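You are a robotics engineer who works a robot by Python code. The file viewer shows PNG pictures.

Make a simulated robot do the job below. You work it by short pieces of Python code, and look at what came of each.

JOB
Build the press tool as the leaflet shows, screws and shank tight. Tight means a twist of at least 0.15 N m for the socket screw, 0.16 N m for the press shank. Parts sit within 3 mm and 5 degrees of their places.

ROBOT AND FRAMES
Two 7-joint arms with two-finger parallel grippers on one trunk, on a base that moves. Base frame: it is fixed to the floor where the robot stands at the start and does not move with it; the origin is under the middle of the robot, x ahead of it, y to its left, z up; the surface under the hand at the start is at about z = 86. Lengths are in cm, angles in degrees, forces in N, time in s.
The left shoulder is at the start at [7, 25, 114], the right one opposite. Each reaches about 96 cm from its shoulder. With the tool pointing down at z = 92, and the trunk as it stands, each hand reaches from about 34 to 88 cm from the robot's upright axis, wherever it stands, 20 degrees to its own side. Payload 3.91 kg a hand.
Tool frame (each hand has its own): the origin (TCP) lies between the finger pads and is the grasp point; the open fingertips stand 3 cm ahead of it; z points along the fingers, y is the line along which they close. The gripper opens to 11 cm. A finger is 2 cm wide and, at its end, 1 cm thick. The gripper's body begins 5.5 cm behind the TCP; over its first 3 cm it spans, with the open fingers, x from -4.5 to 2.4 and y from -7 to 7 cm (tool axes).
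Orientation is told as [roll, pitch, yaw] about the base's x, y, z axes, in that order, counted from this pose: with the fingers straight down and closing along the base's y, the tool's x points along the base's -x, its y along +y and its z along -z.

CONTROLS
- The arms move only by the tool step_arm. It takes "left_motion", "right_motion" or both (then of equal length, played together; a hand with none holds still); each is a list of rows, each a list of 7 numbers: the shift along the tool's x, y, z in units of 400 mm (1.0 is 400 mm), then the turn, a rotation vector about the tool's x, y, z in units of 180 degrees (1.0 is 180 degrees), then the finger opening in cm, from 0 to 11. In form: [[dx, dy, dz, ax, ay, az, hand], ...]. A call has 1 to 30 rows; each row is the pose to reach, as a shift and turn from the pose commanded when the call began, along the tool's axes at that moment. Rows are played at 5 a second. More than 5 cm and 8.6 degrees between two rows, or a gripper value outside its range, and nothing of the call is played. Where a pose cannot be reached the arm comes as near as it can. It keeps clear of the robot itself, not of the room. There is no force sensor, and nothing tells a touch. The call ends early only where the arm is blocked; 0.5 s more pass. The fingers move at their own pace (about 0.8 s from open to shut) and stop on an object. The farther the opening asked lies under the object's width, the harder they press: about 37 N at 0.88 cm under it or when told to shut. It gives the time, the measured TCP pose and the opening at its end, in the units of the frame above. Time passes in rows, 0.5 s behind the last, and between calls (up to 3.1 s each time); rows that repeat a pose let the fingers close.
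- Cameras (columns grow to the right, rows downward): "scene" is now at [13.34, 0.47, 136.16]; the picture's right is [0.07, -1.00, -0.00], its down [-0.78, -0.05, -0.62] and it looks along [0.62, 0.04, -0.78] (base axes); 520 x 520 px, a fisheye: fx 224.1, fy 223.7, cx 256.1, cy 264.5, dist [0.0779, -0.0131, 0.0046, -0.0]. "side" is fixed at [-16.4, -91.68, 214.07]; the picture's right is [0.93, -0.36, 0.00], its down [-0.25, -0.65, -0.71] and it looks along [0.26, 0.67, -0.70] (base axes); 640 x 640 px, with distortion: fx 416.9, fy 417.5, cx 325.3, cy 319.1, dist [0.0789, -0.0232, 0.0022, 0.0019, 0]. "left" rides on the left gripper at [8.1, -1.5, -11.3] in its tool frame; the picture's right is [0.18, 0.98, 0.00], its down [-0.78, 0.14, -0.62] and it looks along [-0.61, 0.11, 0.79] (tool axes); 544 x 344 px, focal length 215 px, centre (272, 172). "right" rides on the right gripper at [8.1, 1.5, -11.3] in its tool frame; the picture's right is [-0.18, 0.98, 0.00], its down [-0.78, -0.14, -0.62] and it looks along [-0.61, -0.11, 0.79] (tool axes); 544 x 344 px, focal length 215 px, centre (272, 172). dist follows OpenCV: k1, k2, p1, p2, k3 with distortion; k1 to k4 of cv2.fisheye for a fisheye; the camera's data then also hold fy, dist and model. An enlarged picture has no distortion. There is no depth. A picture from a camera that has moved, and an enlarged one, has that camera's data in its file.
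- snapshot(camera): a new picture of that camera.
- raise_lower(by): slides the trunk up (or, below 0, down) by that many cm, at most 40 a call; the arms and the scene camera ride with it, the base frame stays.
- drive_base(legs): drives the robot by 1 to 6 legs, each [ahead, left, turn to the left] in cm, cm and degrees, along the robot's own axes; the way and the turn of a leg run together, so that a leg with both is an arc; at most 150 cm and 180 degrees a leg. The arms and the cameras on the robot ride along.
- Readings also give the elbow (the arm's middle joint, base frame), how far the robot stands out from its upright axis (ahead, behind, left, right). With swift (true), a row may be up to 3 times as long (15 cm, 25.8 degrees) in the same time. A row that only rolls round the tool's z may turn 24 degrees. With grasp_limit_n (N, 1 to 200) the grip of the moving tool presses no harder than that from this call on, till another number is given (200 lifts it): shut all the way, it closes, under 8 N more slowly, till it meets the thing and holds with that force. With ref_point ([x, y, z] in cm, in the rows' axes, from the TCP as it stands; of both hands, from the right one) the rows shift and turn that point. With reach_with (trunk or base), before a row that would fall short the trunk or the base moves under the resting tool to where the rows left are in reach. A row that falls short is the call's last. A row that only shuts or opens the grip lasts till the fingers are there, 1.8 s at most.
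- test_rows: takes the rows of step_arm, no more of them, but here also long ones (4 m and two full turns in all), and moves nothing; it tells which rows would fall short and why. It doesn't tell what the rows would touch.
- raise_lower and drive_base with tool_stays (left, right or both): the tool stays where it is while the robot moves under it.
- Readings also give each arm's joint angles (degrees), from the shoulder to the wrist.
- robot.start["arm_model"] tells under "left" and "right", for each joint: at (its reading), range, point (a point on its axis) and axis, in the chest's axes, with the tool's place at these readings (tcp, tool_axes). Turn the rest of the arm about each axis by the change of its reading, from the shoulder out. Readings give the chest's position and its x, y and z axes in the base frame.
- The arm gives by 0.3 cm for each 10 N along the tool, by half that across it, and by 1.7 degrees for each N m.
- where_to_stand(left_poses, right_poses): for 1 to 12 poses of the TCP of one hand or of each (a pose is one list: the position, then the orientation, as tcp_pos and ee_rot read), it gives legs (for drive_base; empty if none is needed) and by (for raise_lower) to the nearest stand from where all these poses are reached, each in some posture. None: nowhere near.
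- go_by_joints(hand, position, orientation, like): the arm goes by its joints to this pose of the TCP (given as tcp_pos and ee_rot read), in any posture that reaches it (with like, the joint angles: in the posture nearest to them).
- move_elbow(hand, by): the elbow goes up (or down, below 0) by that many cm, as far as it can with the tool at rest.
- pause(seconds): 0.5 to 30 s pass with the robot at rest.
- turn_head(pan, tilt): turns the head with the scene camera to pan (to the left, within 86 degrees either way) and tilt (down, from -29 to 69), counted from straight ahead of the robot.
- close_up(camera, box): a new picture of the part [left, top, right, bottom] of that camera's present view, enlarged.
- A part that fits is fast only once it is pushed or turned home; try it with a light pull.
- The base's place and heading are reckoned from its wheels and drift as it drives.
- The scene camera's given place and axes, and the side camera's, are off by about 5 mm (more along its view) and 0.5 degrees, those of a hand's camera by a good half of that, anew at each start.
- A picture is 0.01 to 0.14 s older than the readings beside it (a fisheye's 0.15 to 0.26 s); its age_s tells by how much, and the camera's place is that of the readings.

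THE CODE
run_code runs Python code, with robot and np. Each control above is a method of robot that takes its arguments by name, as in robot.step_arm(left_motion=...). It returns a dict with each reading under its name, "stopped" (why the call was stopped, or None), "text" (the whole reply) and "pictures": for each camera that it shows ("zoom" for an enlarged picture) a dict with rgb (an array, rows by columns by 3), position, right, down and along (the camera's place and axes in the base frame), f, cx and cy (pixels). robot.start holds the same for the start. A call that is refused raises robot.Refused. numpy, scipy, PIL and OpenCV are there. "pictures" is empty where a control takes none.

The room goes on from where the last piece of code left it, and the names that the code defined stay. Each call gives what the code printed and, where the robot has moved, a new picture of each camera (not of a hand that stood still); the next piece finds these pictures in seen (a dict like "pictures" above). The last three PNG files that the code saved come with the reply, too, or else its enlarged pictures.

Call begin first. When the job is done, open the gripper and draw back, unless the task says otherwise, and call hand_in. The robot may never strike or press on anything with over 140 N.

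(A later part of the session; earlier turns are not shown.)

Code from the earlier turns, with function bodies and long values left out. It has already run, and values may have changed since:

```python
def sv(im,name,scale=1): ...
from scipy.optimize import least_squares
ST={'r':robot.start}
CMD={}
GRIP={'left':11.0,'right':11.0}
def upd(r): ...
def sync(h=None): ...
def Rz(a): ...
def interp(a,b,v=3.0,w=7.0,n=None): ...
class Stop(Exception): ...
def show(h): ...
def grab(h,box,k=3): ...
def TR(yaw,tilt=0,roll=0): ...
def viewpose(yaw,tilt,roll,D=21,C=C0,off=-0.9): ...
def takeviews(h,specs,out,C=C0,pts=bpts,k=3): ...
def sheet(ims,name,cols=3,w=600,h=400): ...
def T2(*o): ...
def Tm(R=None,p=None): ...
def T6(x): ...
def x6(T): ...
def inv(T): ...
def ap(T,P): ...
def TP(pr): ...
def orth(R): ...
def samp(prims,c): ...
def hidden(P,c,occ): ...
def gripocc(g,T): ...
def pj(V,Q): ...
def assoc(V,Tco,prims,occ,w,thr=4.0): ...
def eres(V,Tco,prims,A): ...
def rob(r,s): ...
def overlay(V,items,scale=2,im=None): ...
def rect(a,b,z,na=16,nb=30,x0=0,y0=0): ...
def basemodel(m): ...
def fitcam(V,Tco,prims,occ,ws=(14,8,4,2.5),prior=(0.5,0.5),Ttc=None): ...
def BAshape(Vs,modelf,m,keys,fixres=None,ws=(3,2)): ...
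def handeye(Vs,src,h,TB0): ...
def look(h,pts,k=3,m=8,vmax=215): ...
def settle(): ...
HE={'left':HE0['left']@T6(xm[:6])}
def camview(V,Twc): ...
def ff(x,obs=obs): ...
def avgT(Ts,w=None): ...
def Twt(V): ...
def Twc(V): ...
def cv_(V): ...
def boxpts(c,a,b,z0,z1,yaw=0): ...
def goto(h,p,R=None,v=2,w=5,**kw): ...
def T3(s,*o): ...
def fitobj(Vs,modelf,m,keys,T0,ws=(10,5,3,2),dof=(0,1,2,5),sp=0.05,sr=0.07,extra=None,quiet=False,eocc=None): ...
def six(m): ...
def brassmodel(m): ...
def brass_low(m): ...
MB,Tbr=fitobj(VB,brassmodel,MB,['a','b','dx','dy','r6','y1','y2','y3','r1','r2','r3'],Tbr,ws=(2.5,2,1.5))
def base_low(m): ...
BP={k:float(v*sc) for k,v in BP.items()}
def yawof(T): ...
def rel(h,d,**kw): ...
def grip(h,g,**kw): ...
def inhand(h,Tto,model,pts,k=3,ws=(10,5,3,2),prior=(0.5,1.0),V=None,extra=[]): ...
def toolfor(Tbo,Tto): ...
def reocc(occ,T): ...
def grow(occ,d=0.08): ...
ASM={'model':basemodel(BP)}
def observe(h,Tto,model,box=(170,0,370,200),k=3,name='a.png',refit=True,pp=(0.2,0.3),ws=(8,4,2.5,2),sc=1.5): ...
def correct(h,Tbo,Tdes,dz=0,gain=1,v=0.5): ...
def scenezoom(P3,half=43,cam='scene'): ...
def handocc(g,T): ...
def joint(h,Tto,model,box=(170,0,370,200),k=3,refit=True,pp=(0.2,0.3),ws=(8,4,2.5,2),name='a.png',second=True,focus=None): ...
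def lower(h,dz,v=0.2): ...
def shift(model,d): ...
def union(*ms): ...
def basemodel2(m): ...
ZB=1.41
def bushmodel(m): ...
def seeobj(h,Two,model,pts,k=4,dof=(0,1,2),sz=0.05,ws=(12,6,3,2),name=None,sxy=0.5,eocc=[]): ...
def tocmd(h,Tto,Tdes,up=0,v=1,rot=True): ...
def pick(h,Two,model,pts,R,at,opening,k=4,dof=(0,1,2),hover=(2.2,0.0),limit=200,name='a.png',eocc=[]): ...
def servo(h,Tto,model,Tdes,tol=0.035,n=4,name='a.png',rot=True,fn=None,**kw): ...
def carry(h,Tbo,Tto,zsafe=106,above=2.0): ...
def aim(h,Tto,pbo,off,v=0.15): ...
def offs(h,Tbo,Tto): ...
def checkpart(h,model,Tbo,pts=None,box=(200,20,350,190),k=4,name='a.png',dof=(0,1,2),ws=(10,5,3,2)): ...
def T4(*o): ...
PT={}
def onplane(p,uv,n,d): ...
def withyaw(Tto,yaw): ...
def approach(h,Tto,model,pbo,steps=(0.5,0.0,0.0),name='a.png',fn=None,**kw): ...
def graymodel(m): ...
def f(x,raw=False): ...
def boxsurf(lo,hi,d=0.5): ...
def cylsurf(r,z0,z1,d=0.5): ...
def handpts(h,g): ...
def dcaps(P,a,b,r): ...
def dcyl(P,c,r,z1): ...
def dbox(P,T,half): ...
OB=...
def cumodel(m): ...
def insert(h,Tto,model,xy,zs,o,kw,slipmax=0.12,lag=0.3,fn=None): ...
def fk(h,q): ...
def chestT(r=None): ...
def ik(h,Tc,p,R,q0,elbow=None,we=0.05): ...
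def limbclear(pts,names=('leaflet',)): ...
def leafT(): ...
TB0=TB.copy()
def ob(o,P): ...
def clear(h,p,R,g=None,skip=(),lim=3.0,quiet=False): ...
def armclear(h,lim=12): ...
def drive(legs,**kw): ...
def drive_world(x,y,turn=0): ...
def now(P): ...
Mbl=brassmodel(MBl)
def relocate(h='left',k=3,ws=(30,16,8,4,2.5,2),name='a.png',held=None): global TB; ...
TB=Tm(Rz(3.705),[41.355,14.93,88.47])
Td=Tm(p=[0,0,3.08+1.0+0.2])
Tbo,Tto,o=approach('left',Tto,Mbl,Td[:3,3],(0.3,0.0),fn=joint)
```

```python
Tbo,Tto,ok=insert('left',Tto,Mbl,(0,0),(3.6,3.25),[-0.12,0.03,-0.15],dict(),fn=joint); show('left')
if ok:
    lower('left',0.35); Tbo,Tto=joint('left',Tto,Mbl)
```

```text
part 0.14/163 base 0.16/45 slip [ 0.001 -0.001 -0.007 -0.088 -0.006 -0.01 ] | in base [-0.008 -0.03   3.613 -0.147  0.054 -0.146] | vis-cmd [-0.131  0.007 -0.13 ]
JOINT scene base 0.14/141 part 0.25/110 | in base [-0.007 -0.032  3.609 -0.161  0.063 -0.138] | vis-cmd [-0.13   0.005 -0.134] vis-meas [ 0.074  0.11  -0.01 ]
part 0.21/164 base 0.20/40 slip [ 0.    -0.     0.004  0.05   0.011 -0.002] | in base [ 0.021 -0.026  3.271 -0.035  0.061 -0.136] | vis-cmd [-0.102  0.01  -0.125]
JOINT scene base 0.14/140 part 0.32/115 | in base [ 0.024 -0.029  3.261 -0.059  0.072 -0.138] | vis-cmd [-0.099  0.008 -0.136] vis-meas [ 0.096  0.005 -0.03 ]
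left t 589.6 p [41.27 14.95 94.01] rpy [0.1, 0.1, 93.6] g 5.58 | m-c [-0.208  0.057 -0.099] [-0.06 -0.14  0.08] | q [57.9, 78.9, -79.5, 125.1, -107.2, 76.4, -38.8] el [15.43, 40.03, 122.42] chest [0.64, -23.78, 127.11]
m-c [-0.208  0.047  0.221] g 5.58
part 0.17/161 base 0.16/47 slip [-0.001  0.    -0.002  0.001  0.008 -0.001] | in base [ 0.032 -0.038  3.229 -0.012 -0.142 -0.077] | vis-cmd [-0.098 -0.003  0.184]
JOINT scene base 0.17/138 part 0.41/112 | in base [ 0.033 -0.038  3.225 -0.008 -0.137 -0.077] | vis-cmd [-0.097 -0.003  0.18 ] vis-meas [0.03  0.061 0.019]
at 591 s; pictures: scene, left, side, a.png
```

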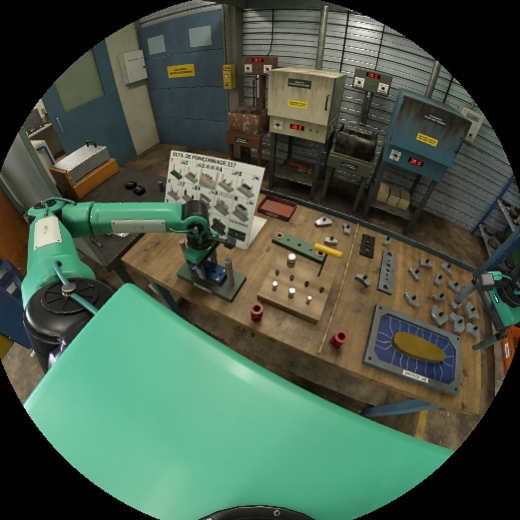

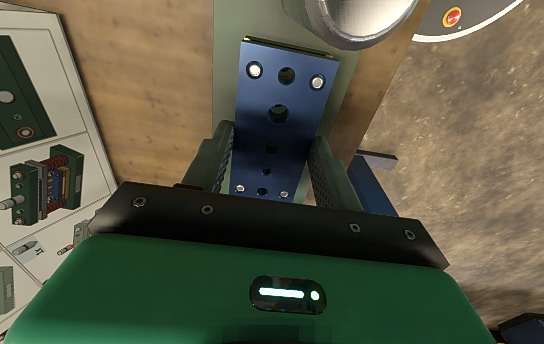

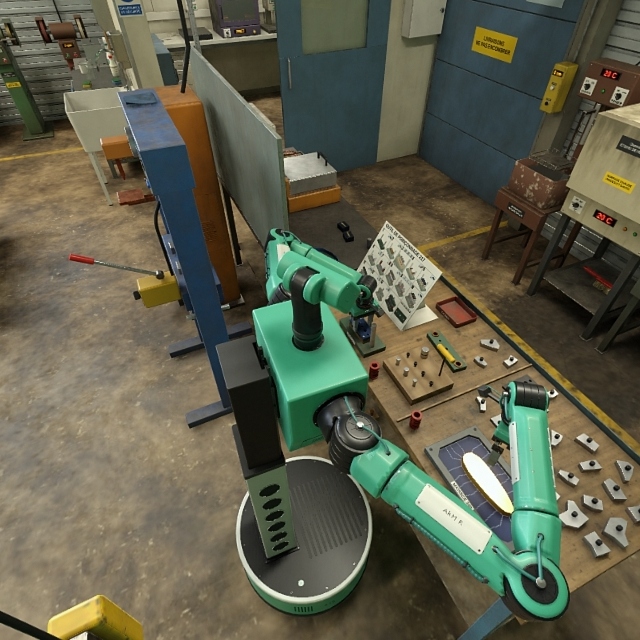

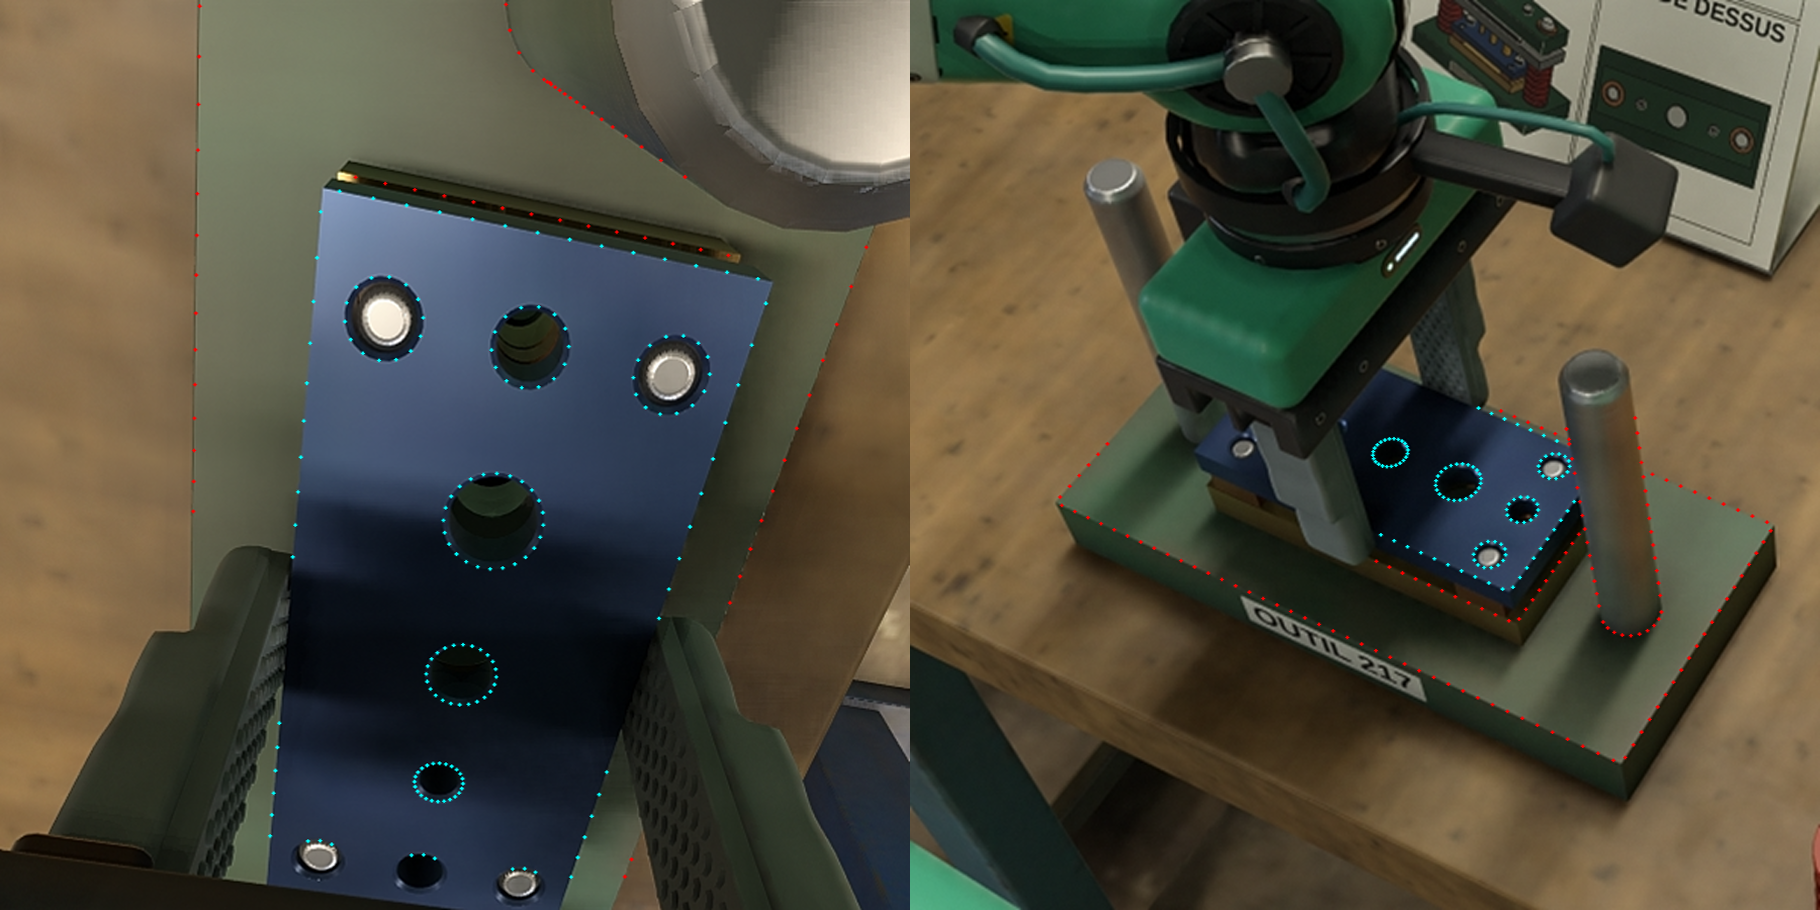

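```python
rel('left',[0,0,0.25],v=0.3); print(grip('left',7.0)); rel('left',[0,0,5],v=1); settle()
Tbb=checkpart('left',Mbl,Tm(p=[0,0,3.21]),box=(170,0,370,200),k=3,dof=(0,1,2,3,4,5),name='b.png')
ZS=3.21
ASM['model']=union(basemodel2(BP),shift(brassmodel(MB),[0,0,ZB]),shift(Mbl,Tbb[:3,3]*[1,1,0]+[0,0,ZS]),([],[('b',(-2.8,-5.6,0),(2.8,5.6,2.3))]))
rel('left',[0,0,10],v=2)
SP={k:now(PT[k]) for k in('s1','s2','s3','s4')}; print(SP)
goto('left',[50,-4,110],TR(3),grip=3)
p=SP['s1']+[-1,0,9]; clear('left',p,TR(3)); goto('left',p,TR(3)); settle()
U1=look('left',boxpts(SP['s1'][:2],1.5,1.5,89.4,91.5),6)
R=TR(3,25); p=SP['s1']-R@[0,0,8]; clear('left',p,R); goto('left',p,R); settle()
U2=look('left',boxpts(SP['s1'][:2],1.5,1.5,89.4,91.5),6)
R=TR(-50,-10); p=SP['s1']-R@[0,0,7]; clear('left',p,R); goto('left',p,R); settle(); show('left')
U3=look('left',boxpts(SP['s1'][:2],1.5,1.5,89.4,91.5),6)
print([u['rgb'].shape for u in(U1,U2,U3)])
sheet([u['rgb'] for u in(U1,U2,U3)],'a.png',2,1080,760)
```

```text
6.99
base 0.17/102 part 0.17/226 in base [ 0.031 -0.039  3.249 -0.087 -0.035 -0.035]
{'s1': array([51.867, -4.456, 91.373]), 's2': array([52.191, -9.459, 91.446]), 's3': array([ 52.503, -14.445,  91.458]), 's4': array([ 52.823, -19.428,  91.419])}
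clear []
clear [(1.43, 'body', 'key'), (1.93, 'tip', 'shank'), (2.98, 'finger', 'shank')]
clear [(2.93, 'tip', 'punches')]
left t 608.1 p [50.94 -3.64 98.15] rpy [-0.2, -10.0, -49.7] g 2.96 | m-c [-0.146 -0.115 -0.117] [-0.13  0.15  0.27] | q [66.3, 52.5, -78.5, 119.0, -108.7, 80.5, -164.6] el [31.26, 31.46, 117.77] chest [0.61, -23.91, 127.37]
[(348, 540, 3), (342, 540, 3), (420, 540, 3)]
at 608 s; pictures: scene, left, side, b.png
```

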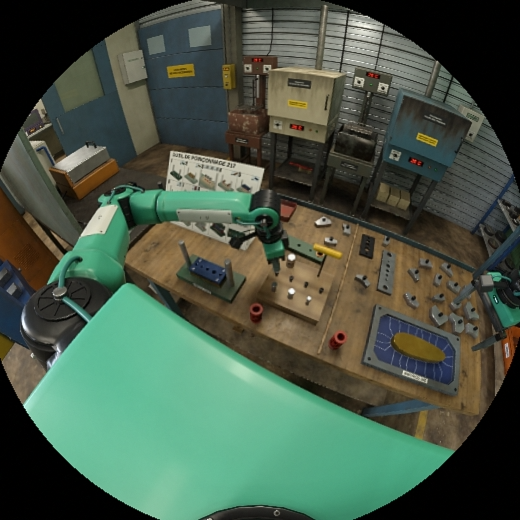

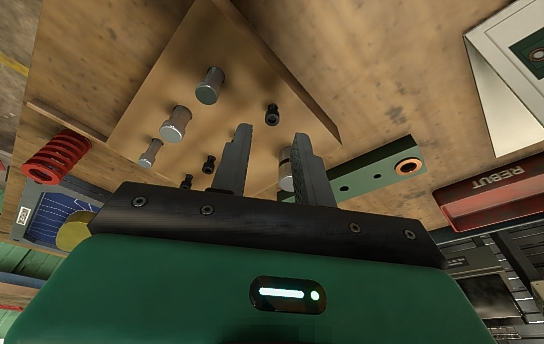

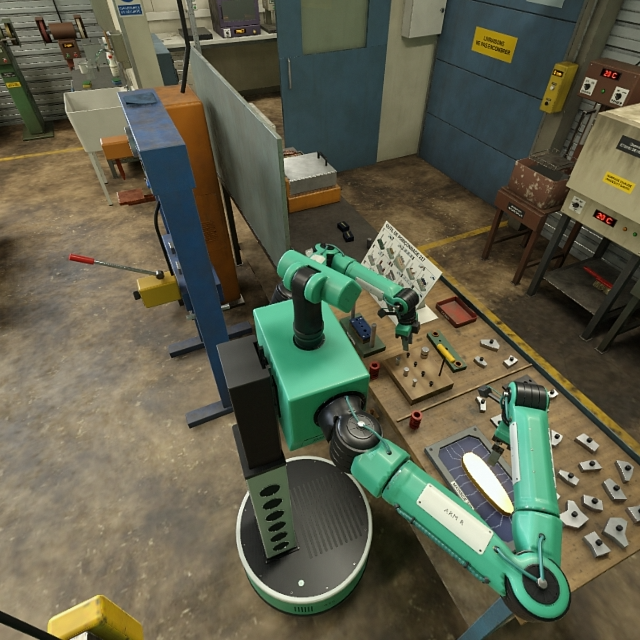

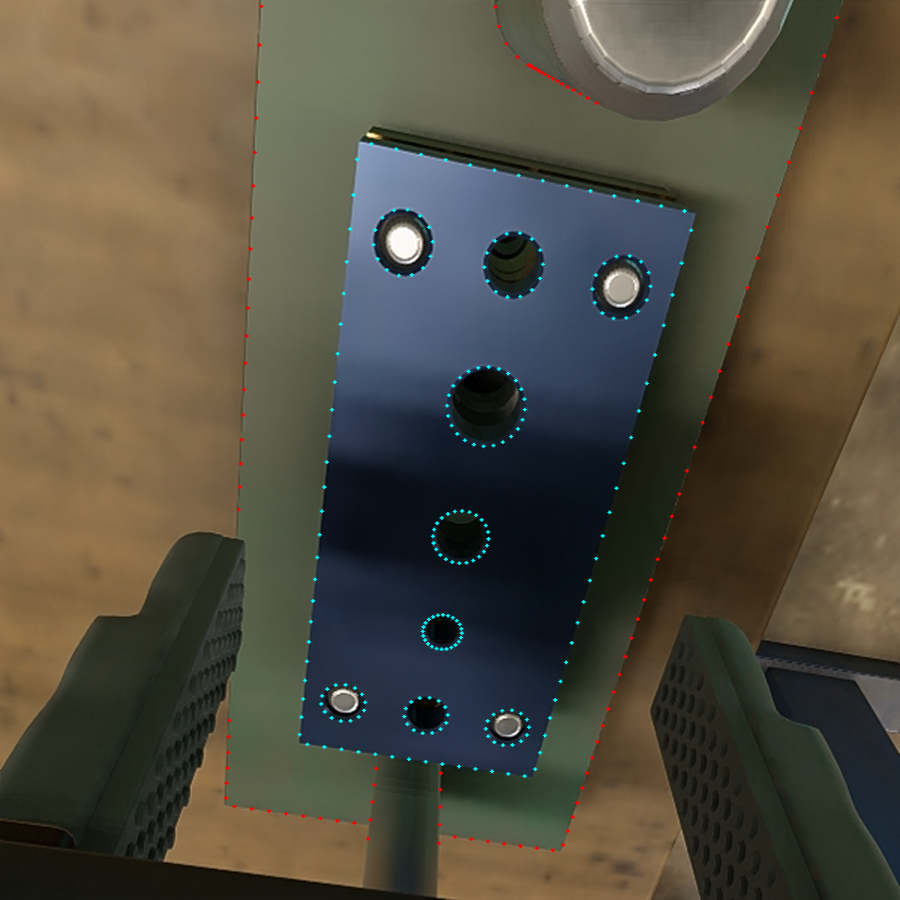

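```python
def pathclear(h,p,R,g=None,skip=(),held=None):
    H=handpts(h,GRIP[h] if g is None else max(g,GRIP[h])); 
    if held is not None: H['held']=held
    names=list(H); Pt=np.concatenate([H[n] for n in names]); lab=np.concatenate([[i]*len(H[n]) for i,n in enumerate(names)]); best=(9,'','')
    for pp,RR in interp(CMD[h],(np.array(p,float),R),1.5,6):
        W=ap(Tm(RR,pp),Pt)
        for o in OB:
            if o in skip: continue
            d=ob(o,W); j=d.argmin()
            if d[j]<best[0]: best=(round(float(d[j]),2),names[lab[j]],o)
    return best
def go(h,p,R=None,margin=1.0,skip=(),held=None,**kw):
    R=CMD[h][1] if R is None else R
    b=pathclear(h,p,R,kw.get('grip'),skip,held)
    if b[0]<margin: raise Stop('too near %s'%(b,))
    return goto(h,p,R,**kw)
sheet([u['rgb'] for u in(U1,U2,U3)],'a.png',2,990,770)
```

```text
at 608 s; pictures: a.png
```

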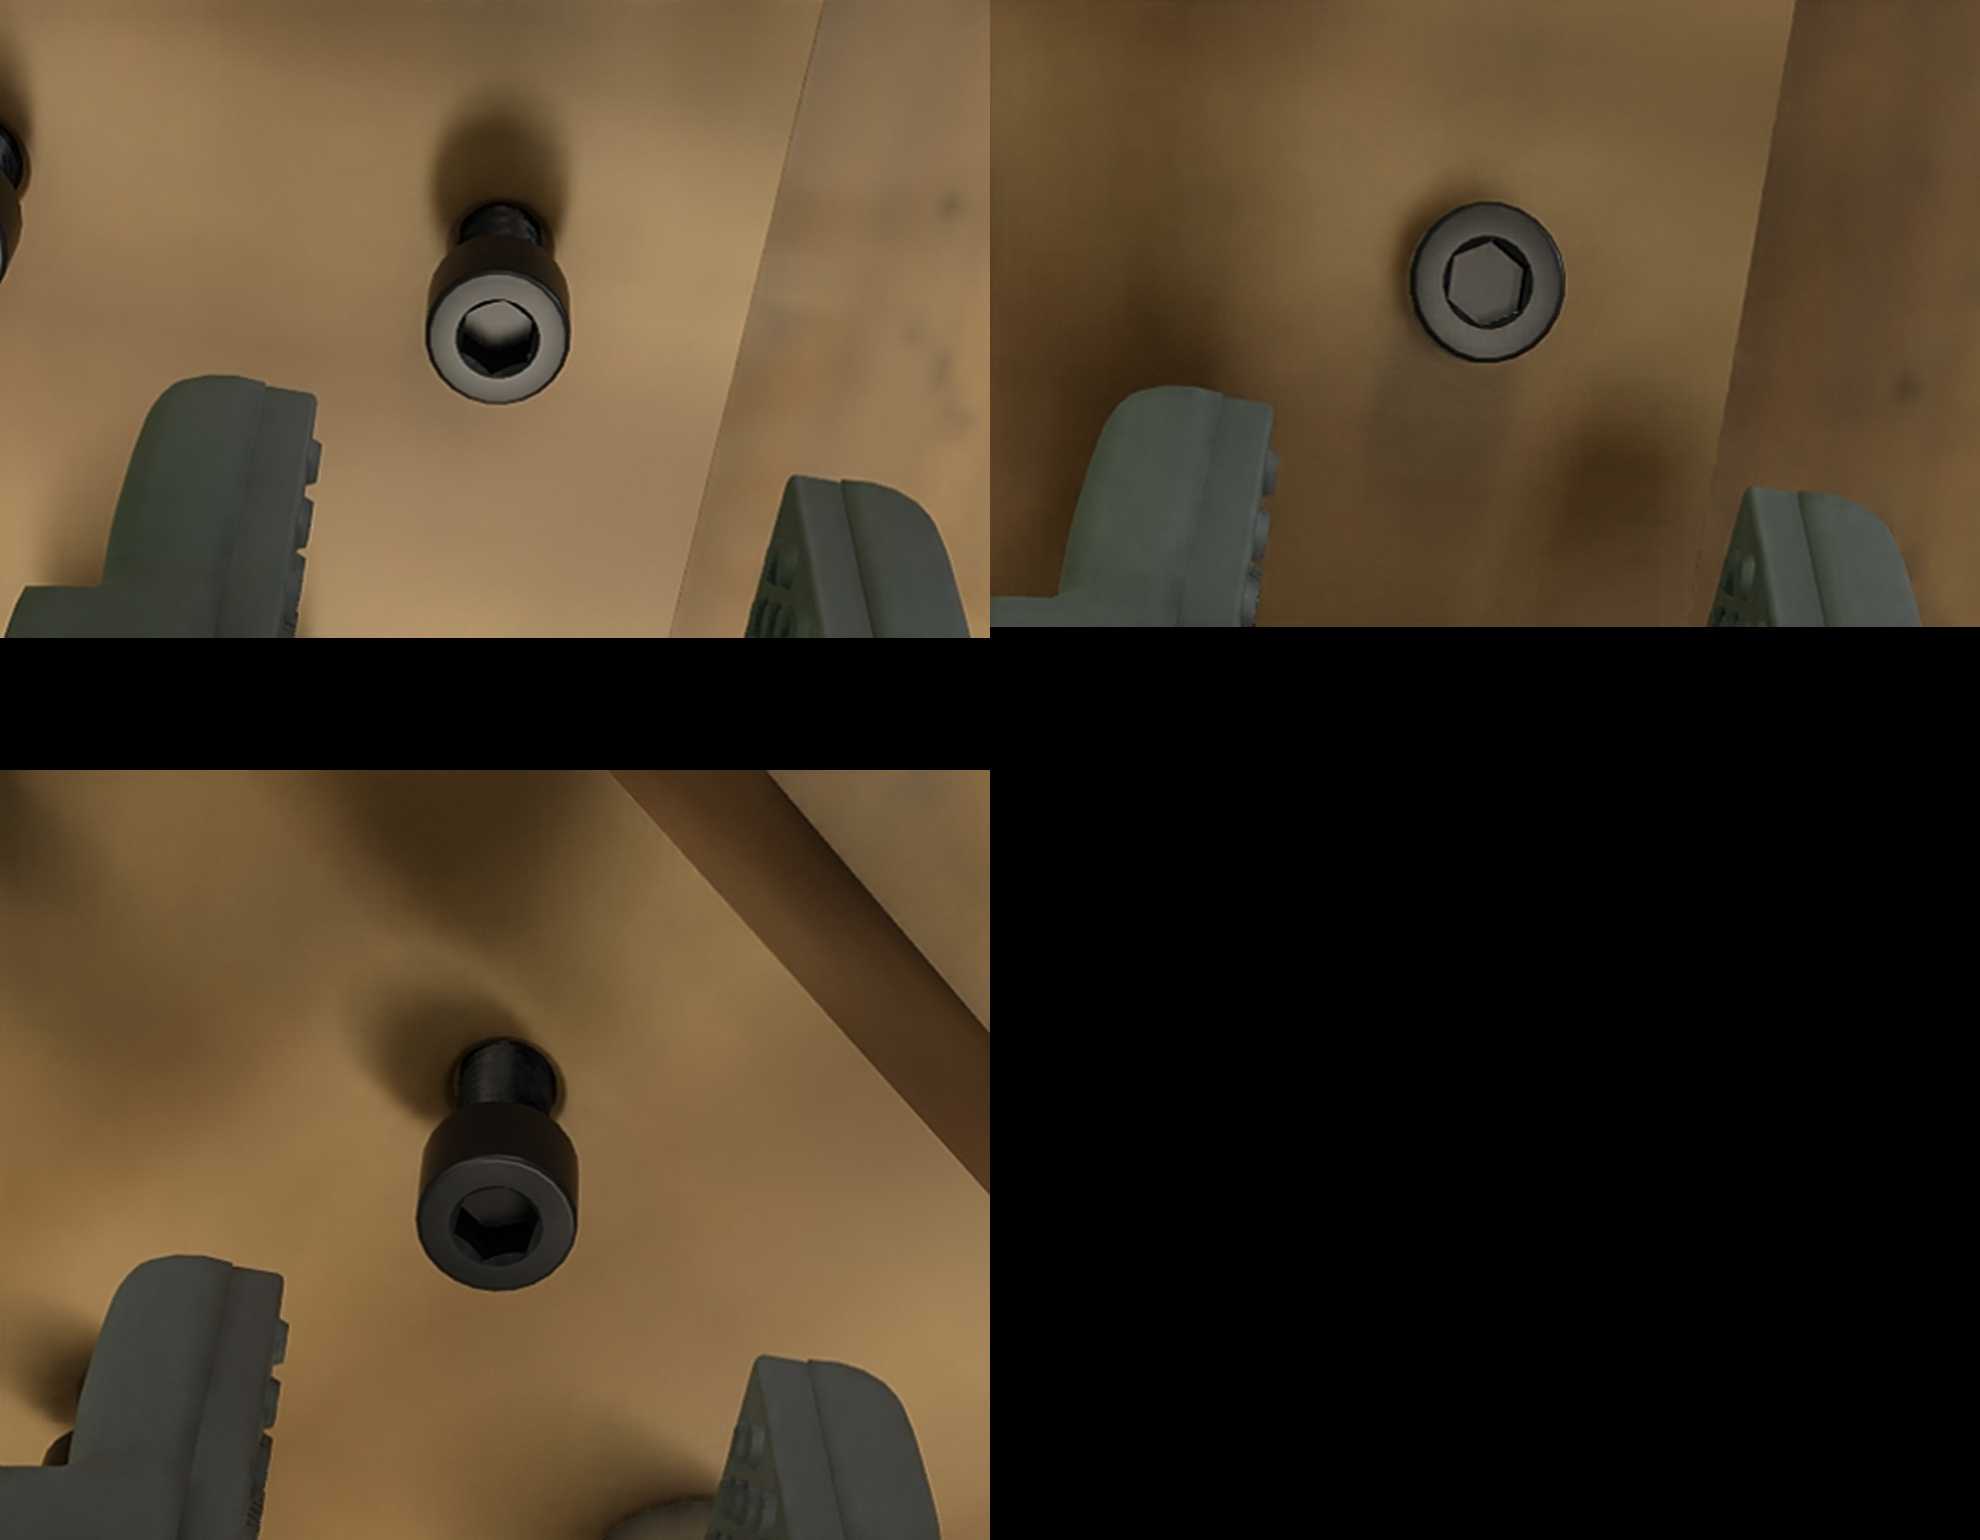

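```python
s_=990/540
X,e=T3(s_,(U1,497,339),(U2,1488-990,282),(U3,496,1226-770)); print(X,e)
def screwmodel(m):
    pr=[('c',(0,0,0),m['rt'],12,'near'),('c',(0,0,-0.05),m['r'],14,'far'),('c',(0,0,0),m['ri'],20),('s',(0,0),m['r'],-m['h']+0.1,-0.1,6),('c',(0,0,-m['h']),m['r'],14,'near'),('s',(0,0),m['rs'],-m['h']-m['L']+0.15,-m['h']-0.05,m.get('n',8))]
    if m.get('tip'): pr.append(('c',(0,0,-m['h']-m['L']+m['tip']),m['rs'],10,'near'))
    return pr,[('y',(0,0),m['r']-0.02,-m['h']+0.02,-0.07),('y',(0,0),m['rs']-0.02,-m['h']-m['L']+0.15,-m['h'])]
MSc=dict(rt=0.61,r=0.65,ri=0.37,h=0.8,rs=0.38,L=1.1)
MSc,Ts1=fitobj([U1,U2,U3],screwmodel,MSc,['rt','r','ri','h','rs'],Tm(p=X),dof=(0,1,2),ws=(6,4,2.5))
sheet([overlay(v,[(v['Tco'],*screwmodel(MSc))],1.2) for v in (U1,U2,U3)],'a.png',3,650,505)
rel('left',[0,0,10]); go('left',[50,22,112],TR(3,-15)); settle()
Lf=grab('left',(170,60,500,200),3); sv(Lf['rgb'][::-1,::-1],'b.png',1.5)
```

```text
[51.752 -4.511 91.605] [0.048 0.026 0.034]
med 0.16 n [72, 72, 74] pose [51.754 -4.504 91.61   0.     0.     0.   ] {'rt': 0.608, 'r': 0.647, 'ri': 0.374, 'h': 0.806, 'rs': 0.396}
at 614 s; pictures: scene, left, side, a.png, b.png
```

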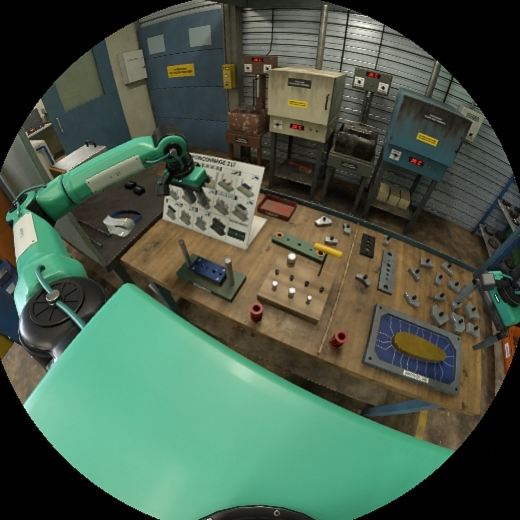

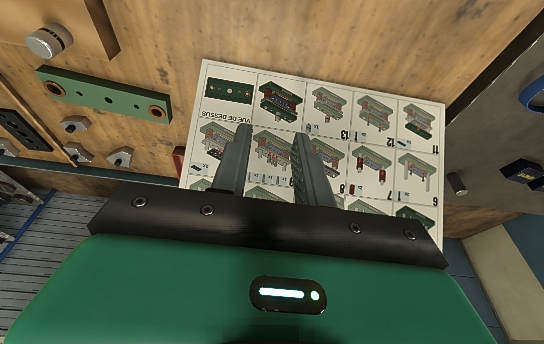

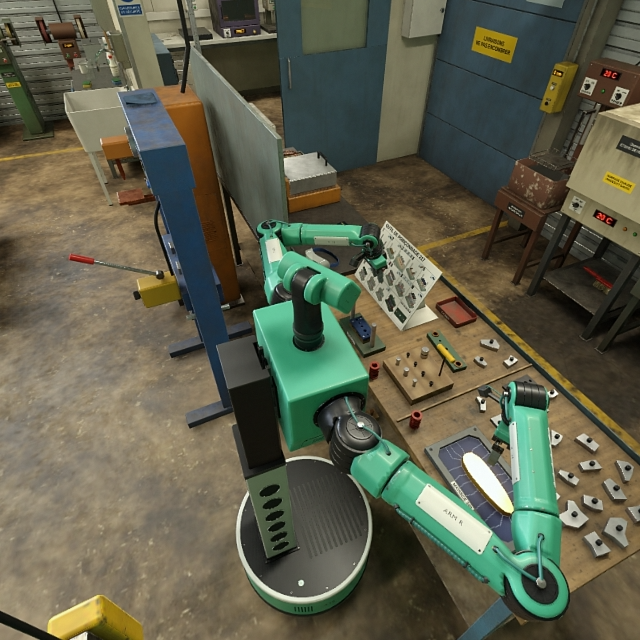

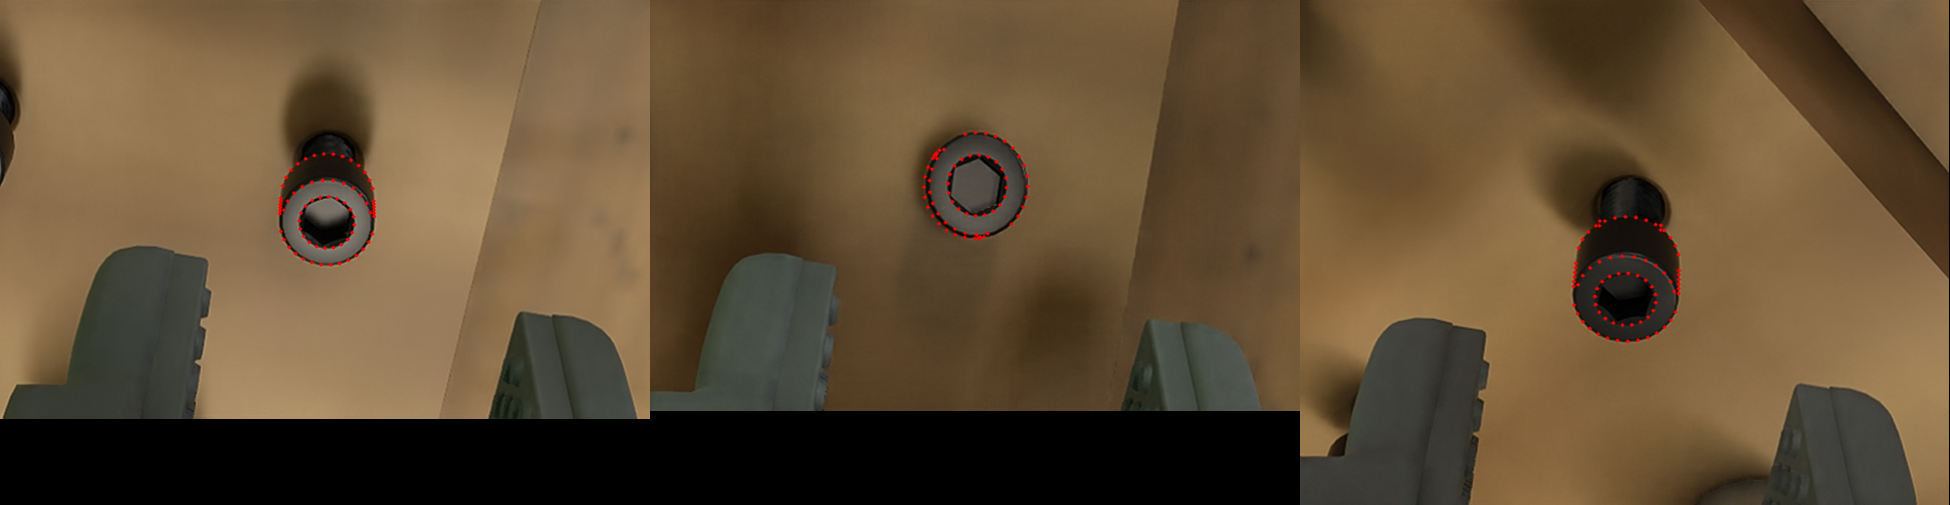

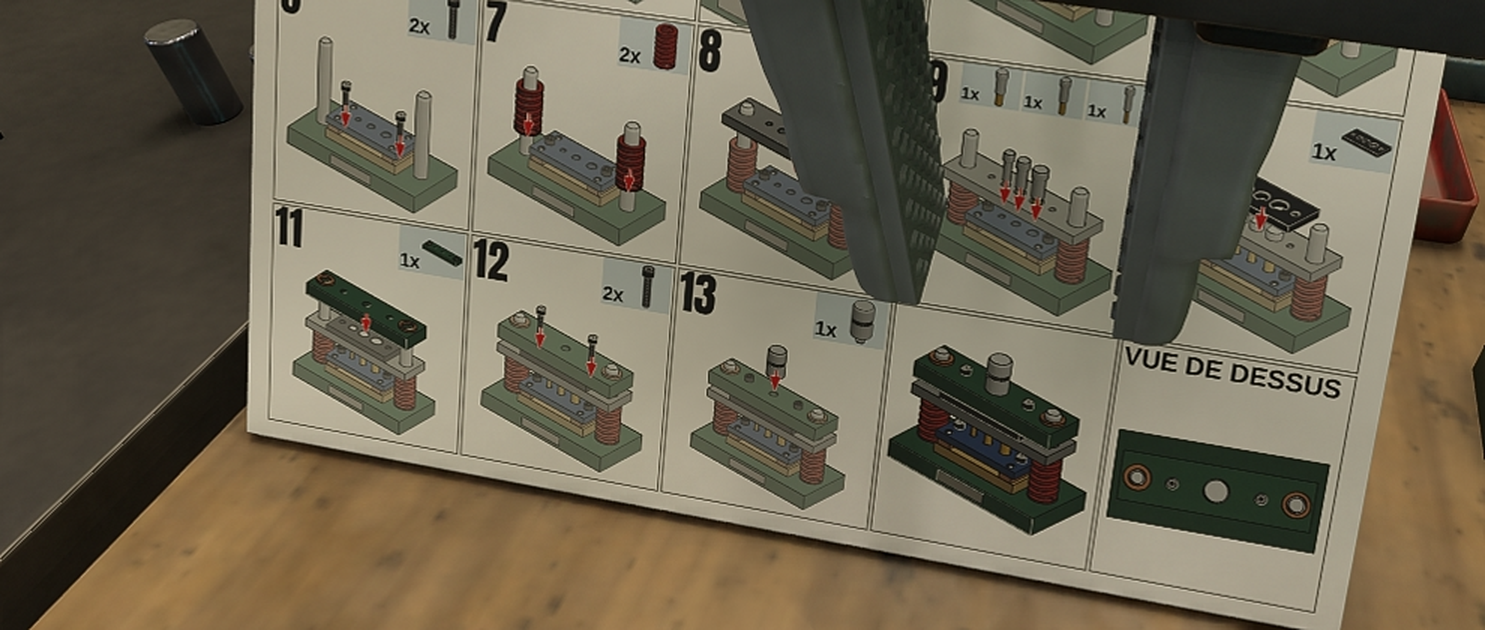

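```python
import inspect
print(OB); print(MSc, SP)
s=robot.snapshot(camera='scene')['pictures']['scene']; sv(s['rgb'],'a.png')
s=robot.snapshot(camera='left')['pictures']['left']; sv(s['rgb'],'b.png')
```

```text
{'pillarR': <function <lambda> at 0x7fe48eff2ac0>, 'pillarL': <function <lambda> at 0x7fe48effe520>, 'leaflet': <function <lambda> at 0x7fe48effeb60>, 'key': <function <lambda> at 0x7fe48effede0>, 'stand': <function <lambda> at 0x7fe48effe840>, 'shank': <function <lambda> at 0x7fe48effee80>, 'punches': <function <lambda> at 0x7fe48effdc60>, 'spring1': <function <lambda> at 0x7fe48effe8e0>, 'spring2': <function <lambda> at 0x7fe48effe2a0>, 'base': <function <lambda> at 0x7fe48effe340>, 'table': <function <lambda> at 0x7fe48effefc0>, 'tray': <function <lambda> at 0x7fe48effea20>, 'partition': <function <lambda> at 0x7fe48effec00>}
{'rt': np.float64(0.6080947605309056), 'r': np.float64(0.6467583416168519), 'ri': np.float64(0.37365636646889255), 'h': np.float64(0.8060357540925464), 'rs': np.float64(0.3962710932982162), 'L': 1.1} {'s1': array([51.867, -4.456, 91.373]), 's2': array([52.191, -9.459, 91.446]), 's3': array([ 52.503, -14.445,  91.458]), 's4': array([ 52.823, -19.428,  91.419])}
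at 614 s; pictures: a.png, b.png
```

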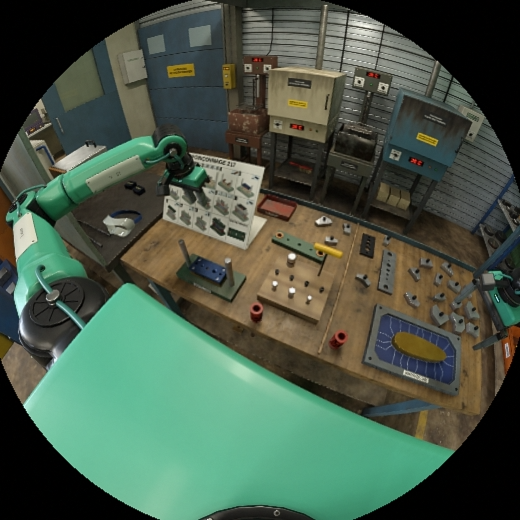

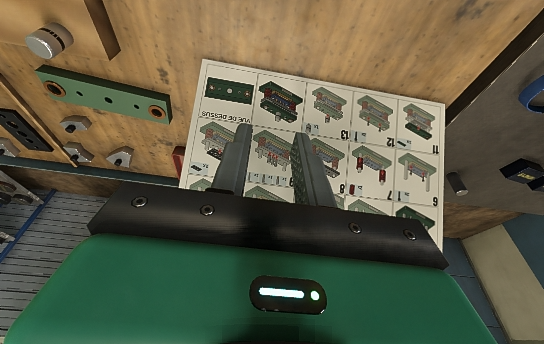

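```python
p=robot.close_up(camera='left',box=[180,50,450,220])['pictures']['zoom']; sv(p['rgb'][::-1,::-1],'a.png',2)
p=robot.close_up(camera='scene',box=[250,235,350,335])['pictures']['zoom']; sv(p['rgb'],'b.png',2)
print(ST['drift'], Ts1)
```

```text
[[ 1.     0.004  0.    -0.029]
 [-0.004  1.     0.     0.066]
 [ 0.     0.     1.    -0.011]
 [ 0.     0.     0.     1.   ]] [[ 1.     0.     0.    51.754]
 [ 0.     1.     0.    -4.504]
 [ 0.     0.     1.    91.61 ]
 [ 0.     0.     0.     1.   ]]
at 614 s; pictures: a.png, b.png
```

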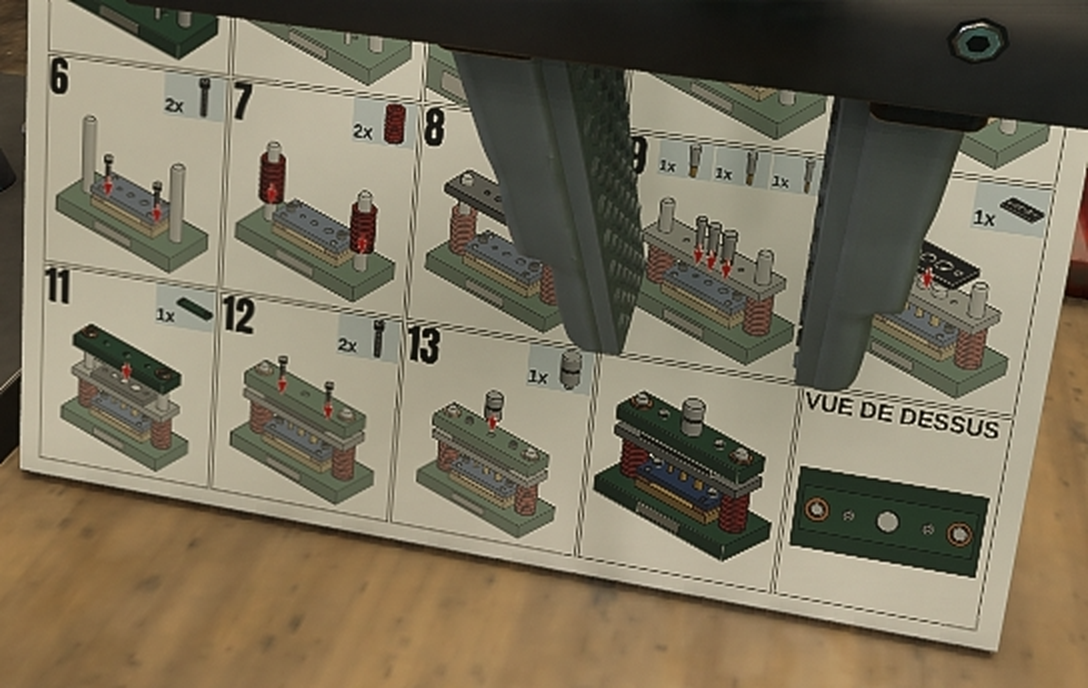

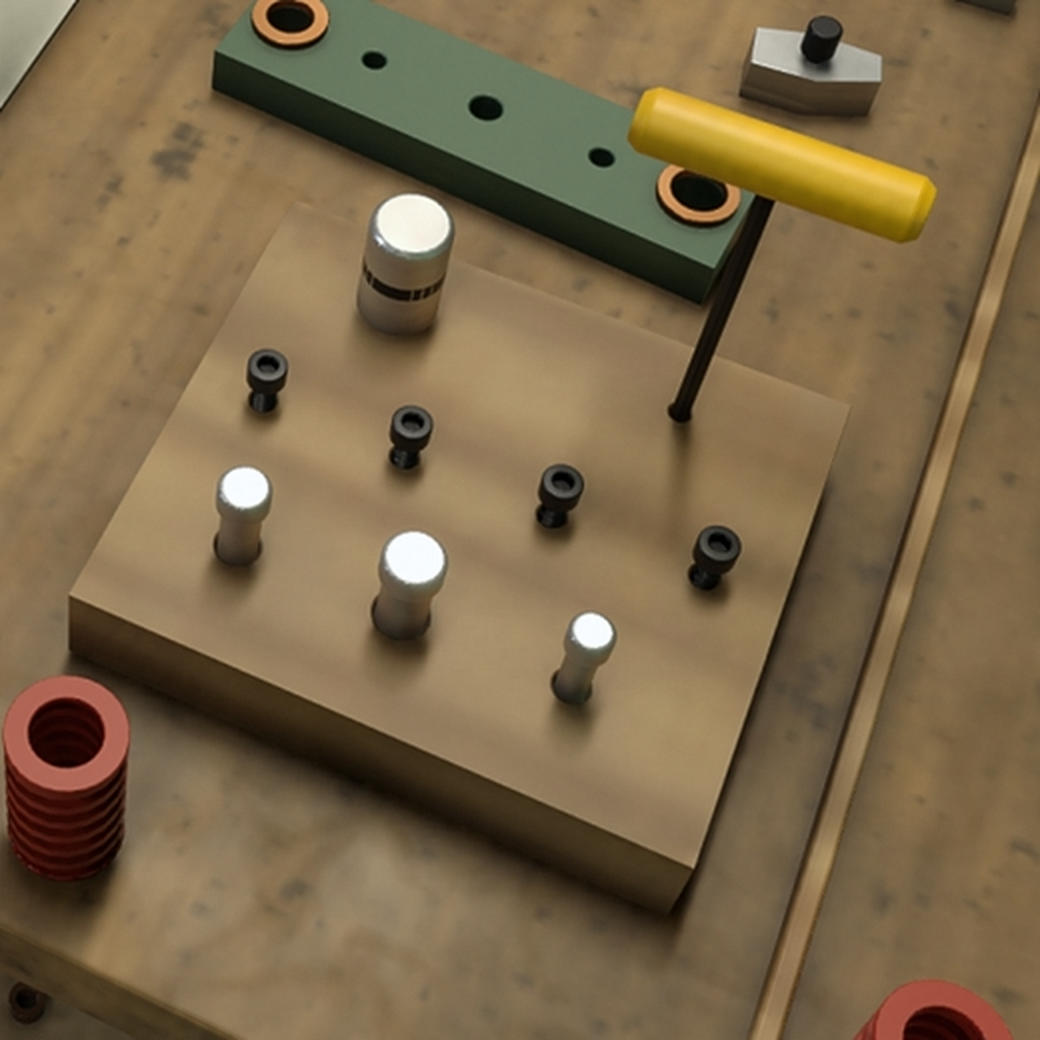

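```python
h='left'
R=TR(93.5,16)
Two=Tm(p=now(Ts1[:3,3])); at=np.array([0,0,2.4])+R.T@[0,0,0.4]
p=Two[:3,3]-R@at; print(p,at); clear(h,p,R,3.0)
for L_ in (0.7,):
    Tbo=Tm(p=[0,-4.7,ZS+0.8+L_]); pp=ap(TB,Tbo[:3,3])-R@at; clear(h,pp,R,2.5); print(pp)
go(h,[47,8,112],TR(50,0),grip=3)
go(h,p+[0,0,12],R); show(h); armclear(h)
go(h,p+[0,0,3],R); settle(); show(h); armclear(h)
ms=dict(MSc); ms['L']=1.3
spts=boxpts((0,0),1.5,1.5,-2.4,0.3)
Tto=seeobj(h,Two,screwmodel(ms),spts,5,name='a.png'); print(Tto[:3,3])
```

```text
[51.759 -3.724 93.528] [0.11  0.    2.015]
clear [(0.86, 'tip', 'stand'), (1.58, 'finger', 'punches'), (1.97, 'finger', 'shank'), (2.03, 'tip', 'punches'), (2.25, 'tip', 'shank'), (2.59, 'finger', 'stand')]
clear [(1.86, 'tip', 'pillarR'), (2.31, 'finger', 'pillarR'), (2.59, 'body', 'pillarR')]
[41.618 10.9   95.087]
left t 619.3 p [ 51.88  -3.87 105.41] rpy [-0.1, 15.9, 93.5] g 2.96 | m-c [ 0.121 -0.146 -0.118] [ 0.11 -0.09  0.03] | q [70.5, 53.7, -71.1, 116.6, -92.2, 83.2, -26.0] el [31.05, 32.32, 119.01] chest [0.65, -23.89, 127.04]
arm clear []
left t 621.1 p [51.67 -3.83 96.21] rpy [-0.2, 16.0, 93.4] g 2.96 | m-c [-0.089 -0.106 -0.318] [ 0.01 -0.19 -0.04] | q [62.1, 53.0, -75.0, 113.8, -100.8, 75.3, -29.0] el [30.13, 31.85, 115.4] chest [0.65, -23.89, 127.04]
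arm clear [(8.9, 'fore', 'pillarR'), (9.1, 'fore', 'pillarL')]
see: med 0.25 n 70 shift [-0.051 -0.097 -0.   ]
[-0.563  0.01   4.536]
at 621 s; pictures: scene, left, side, a.png
```

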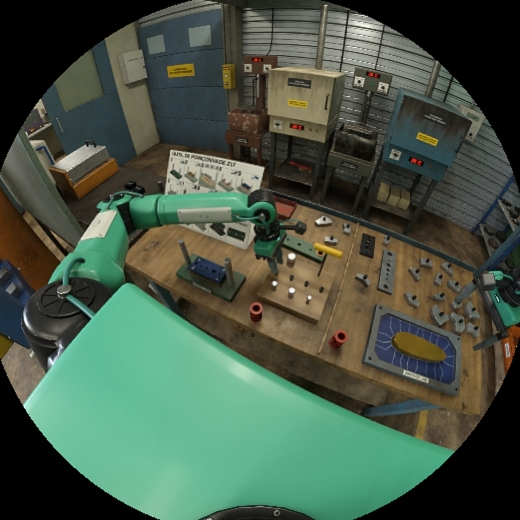

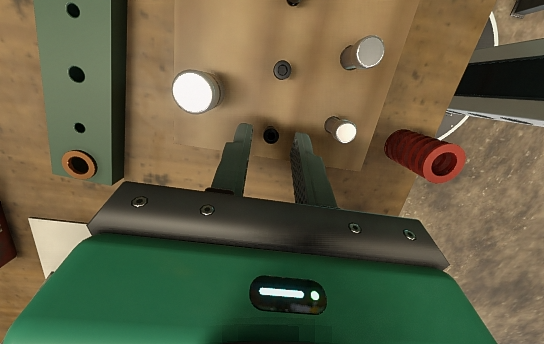

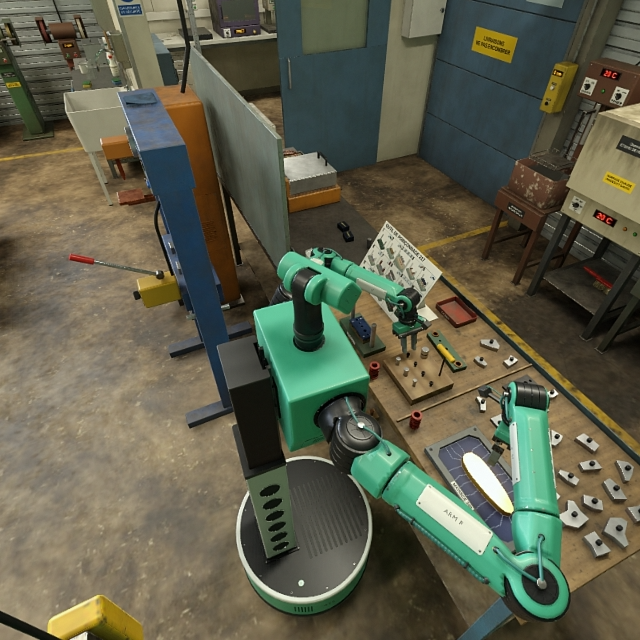

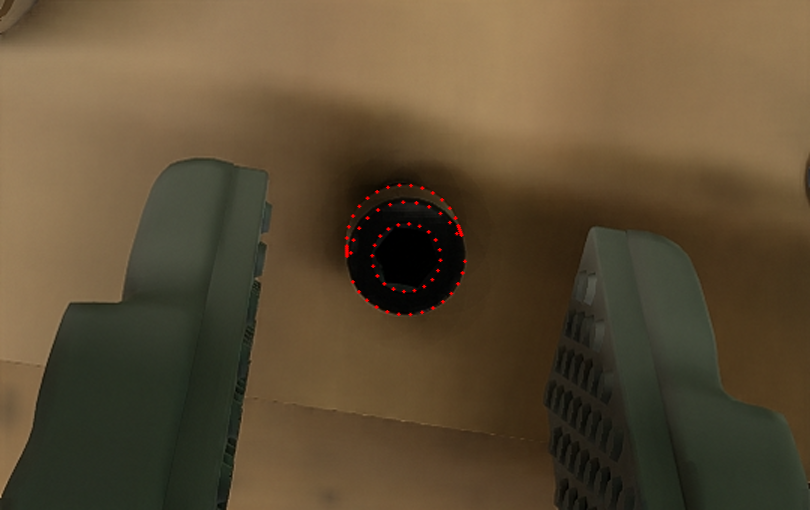

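```python
def gam(im,g=0.5): return (255*(im/255.)**g).astype(np.uint8)
V=ST['V']; im=gam(V['rgb']); sv(im[60:260,170:370],'a.png',4)
W=scenezoom(Two[:3,3]+[0,0,1],half=25); sv(gam(W['rgb'],0.7),'b.png',2)
```

```text
at 621 s; pictures: a.png, b.png
```

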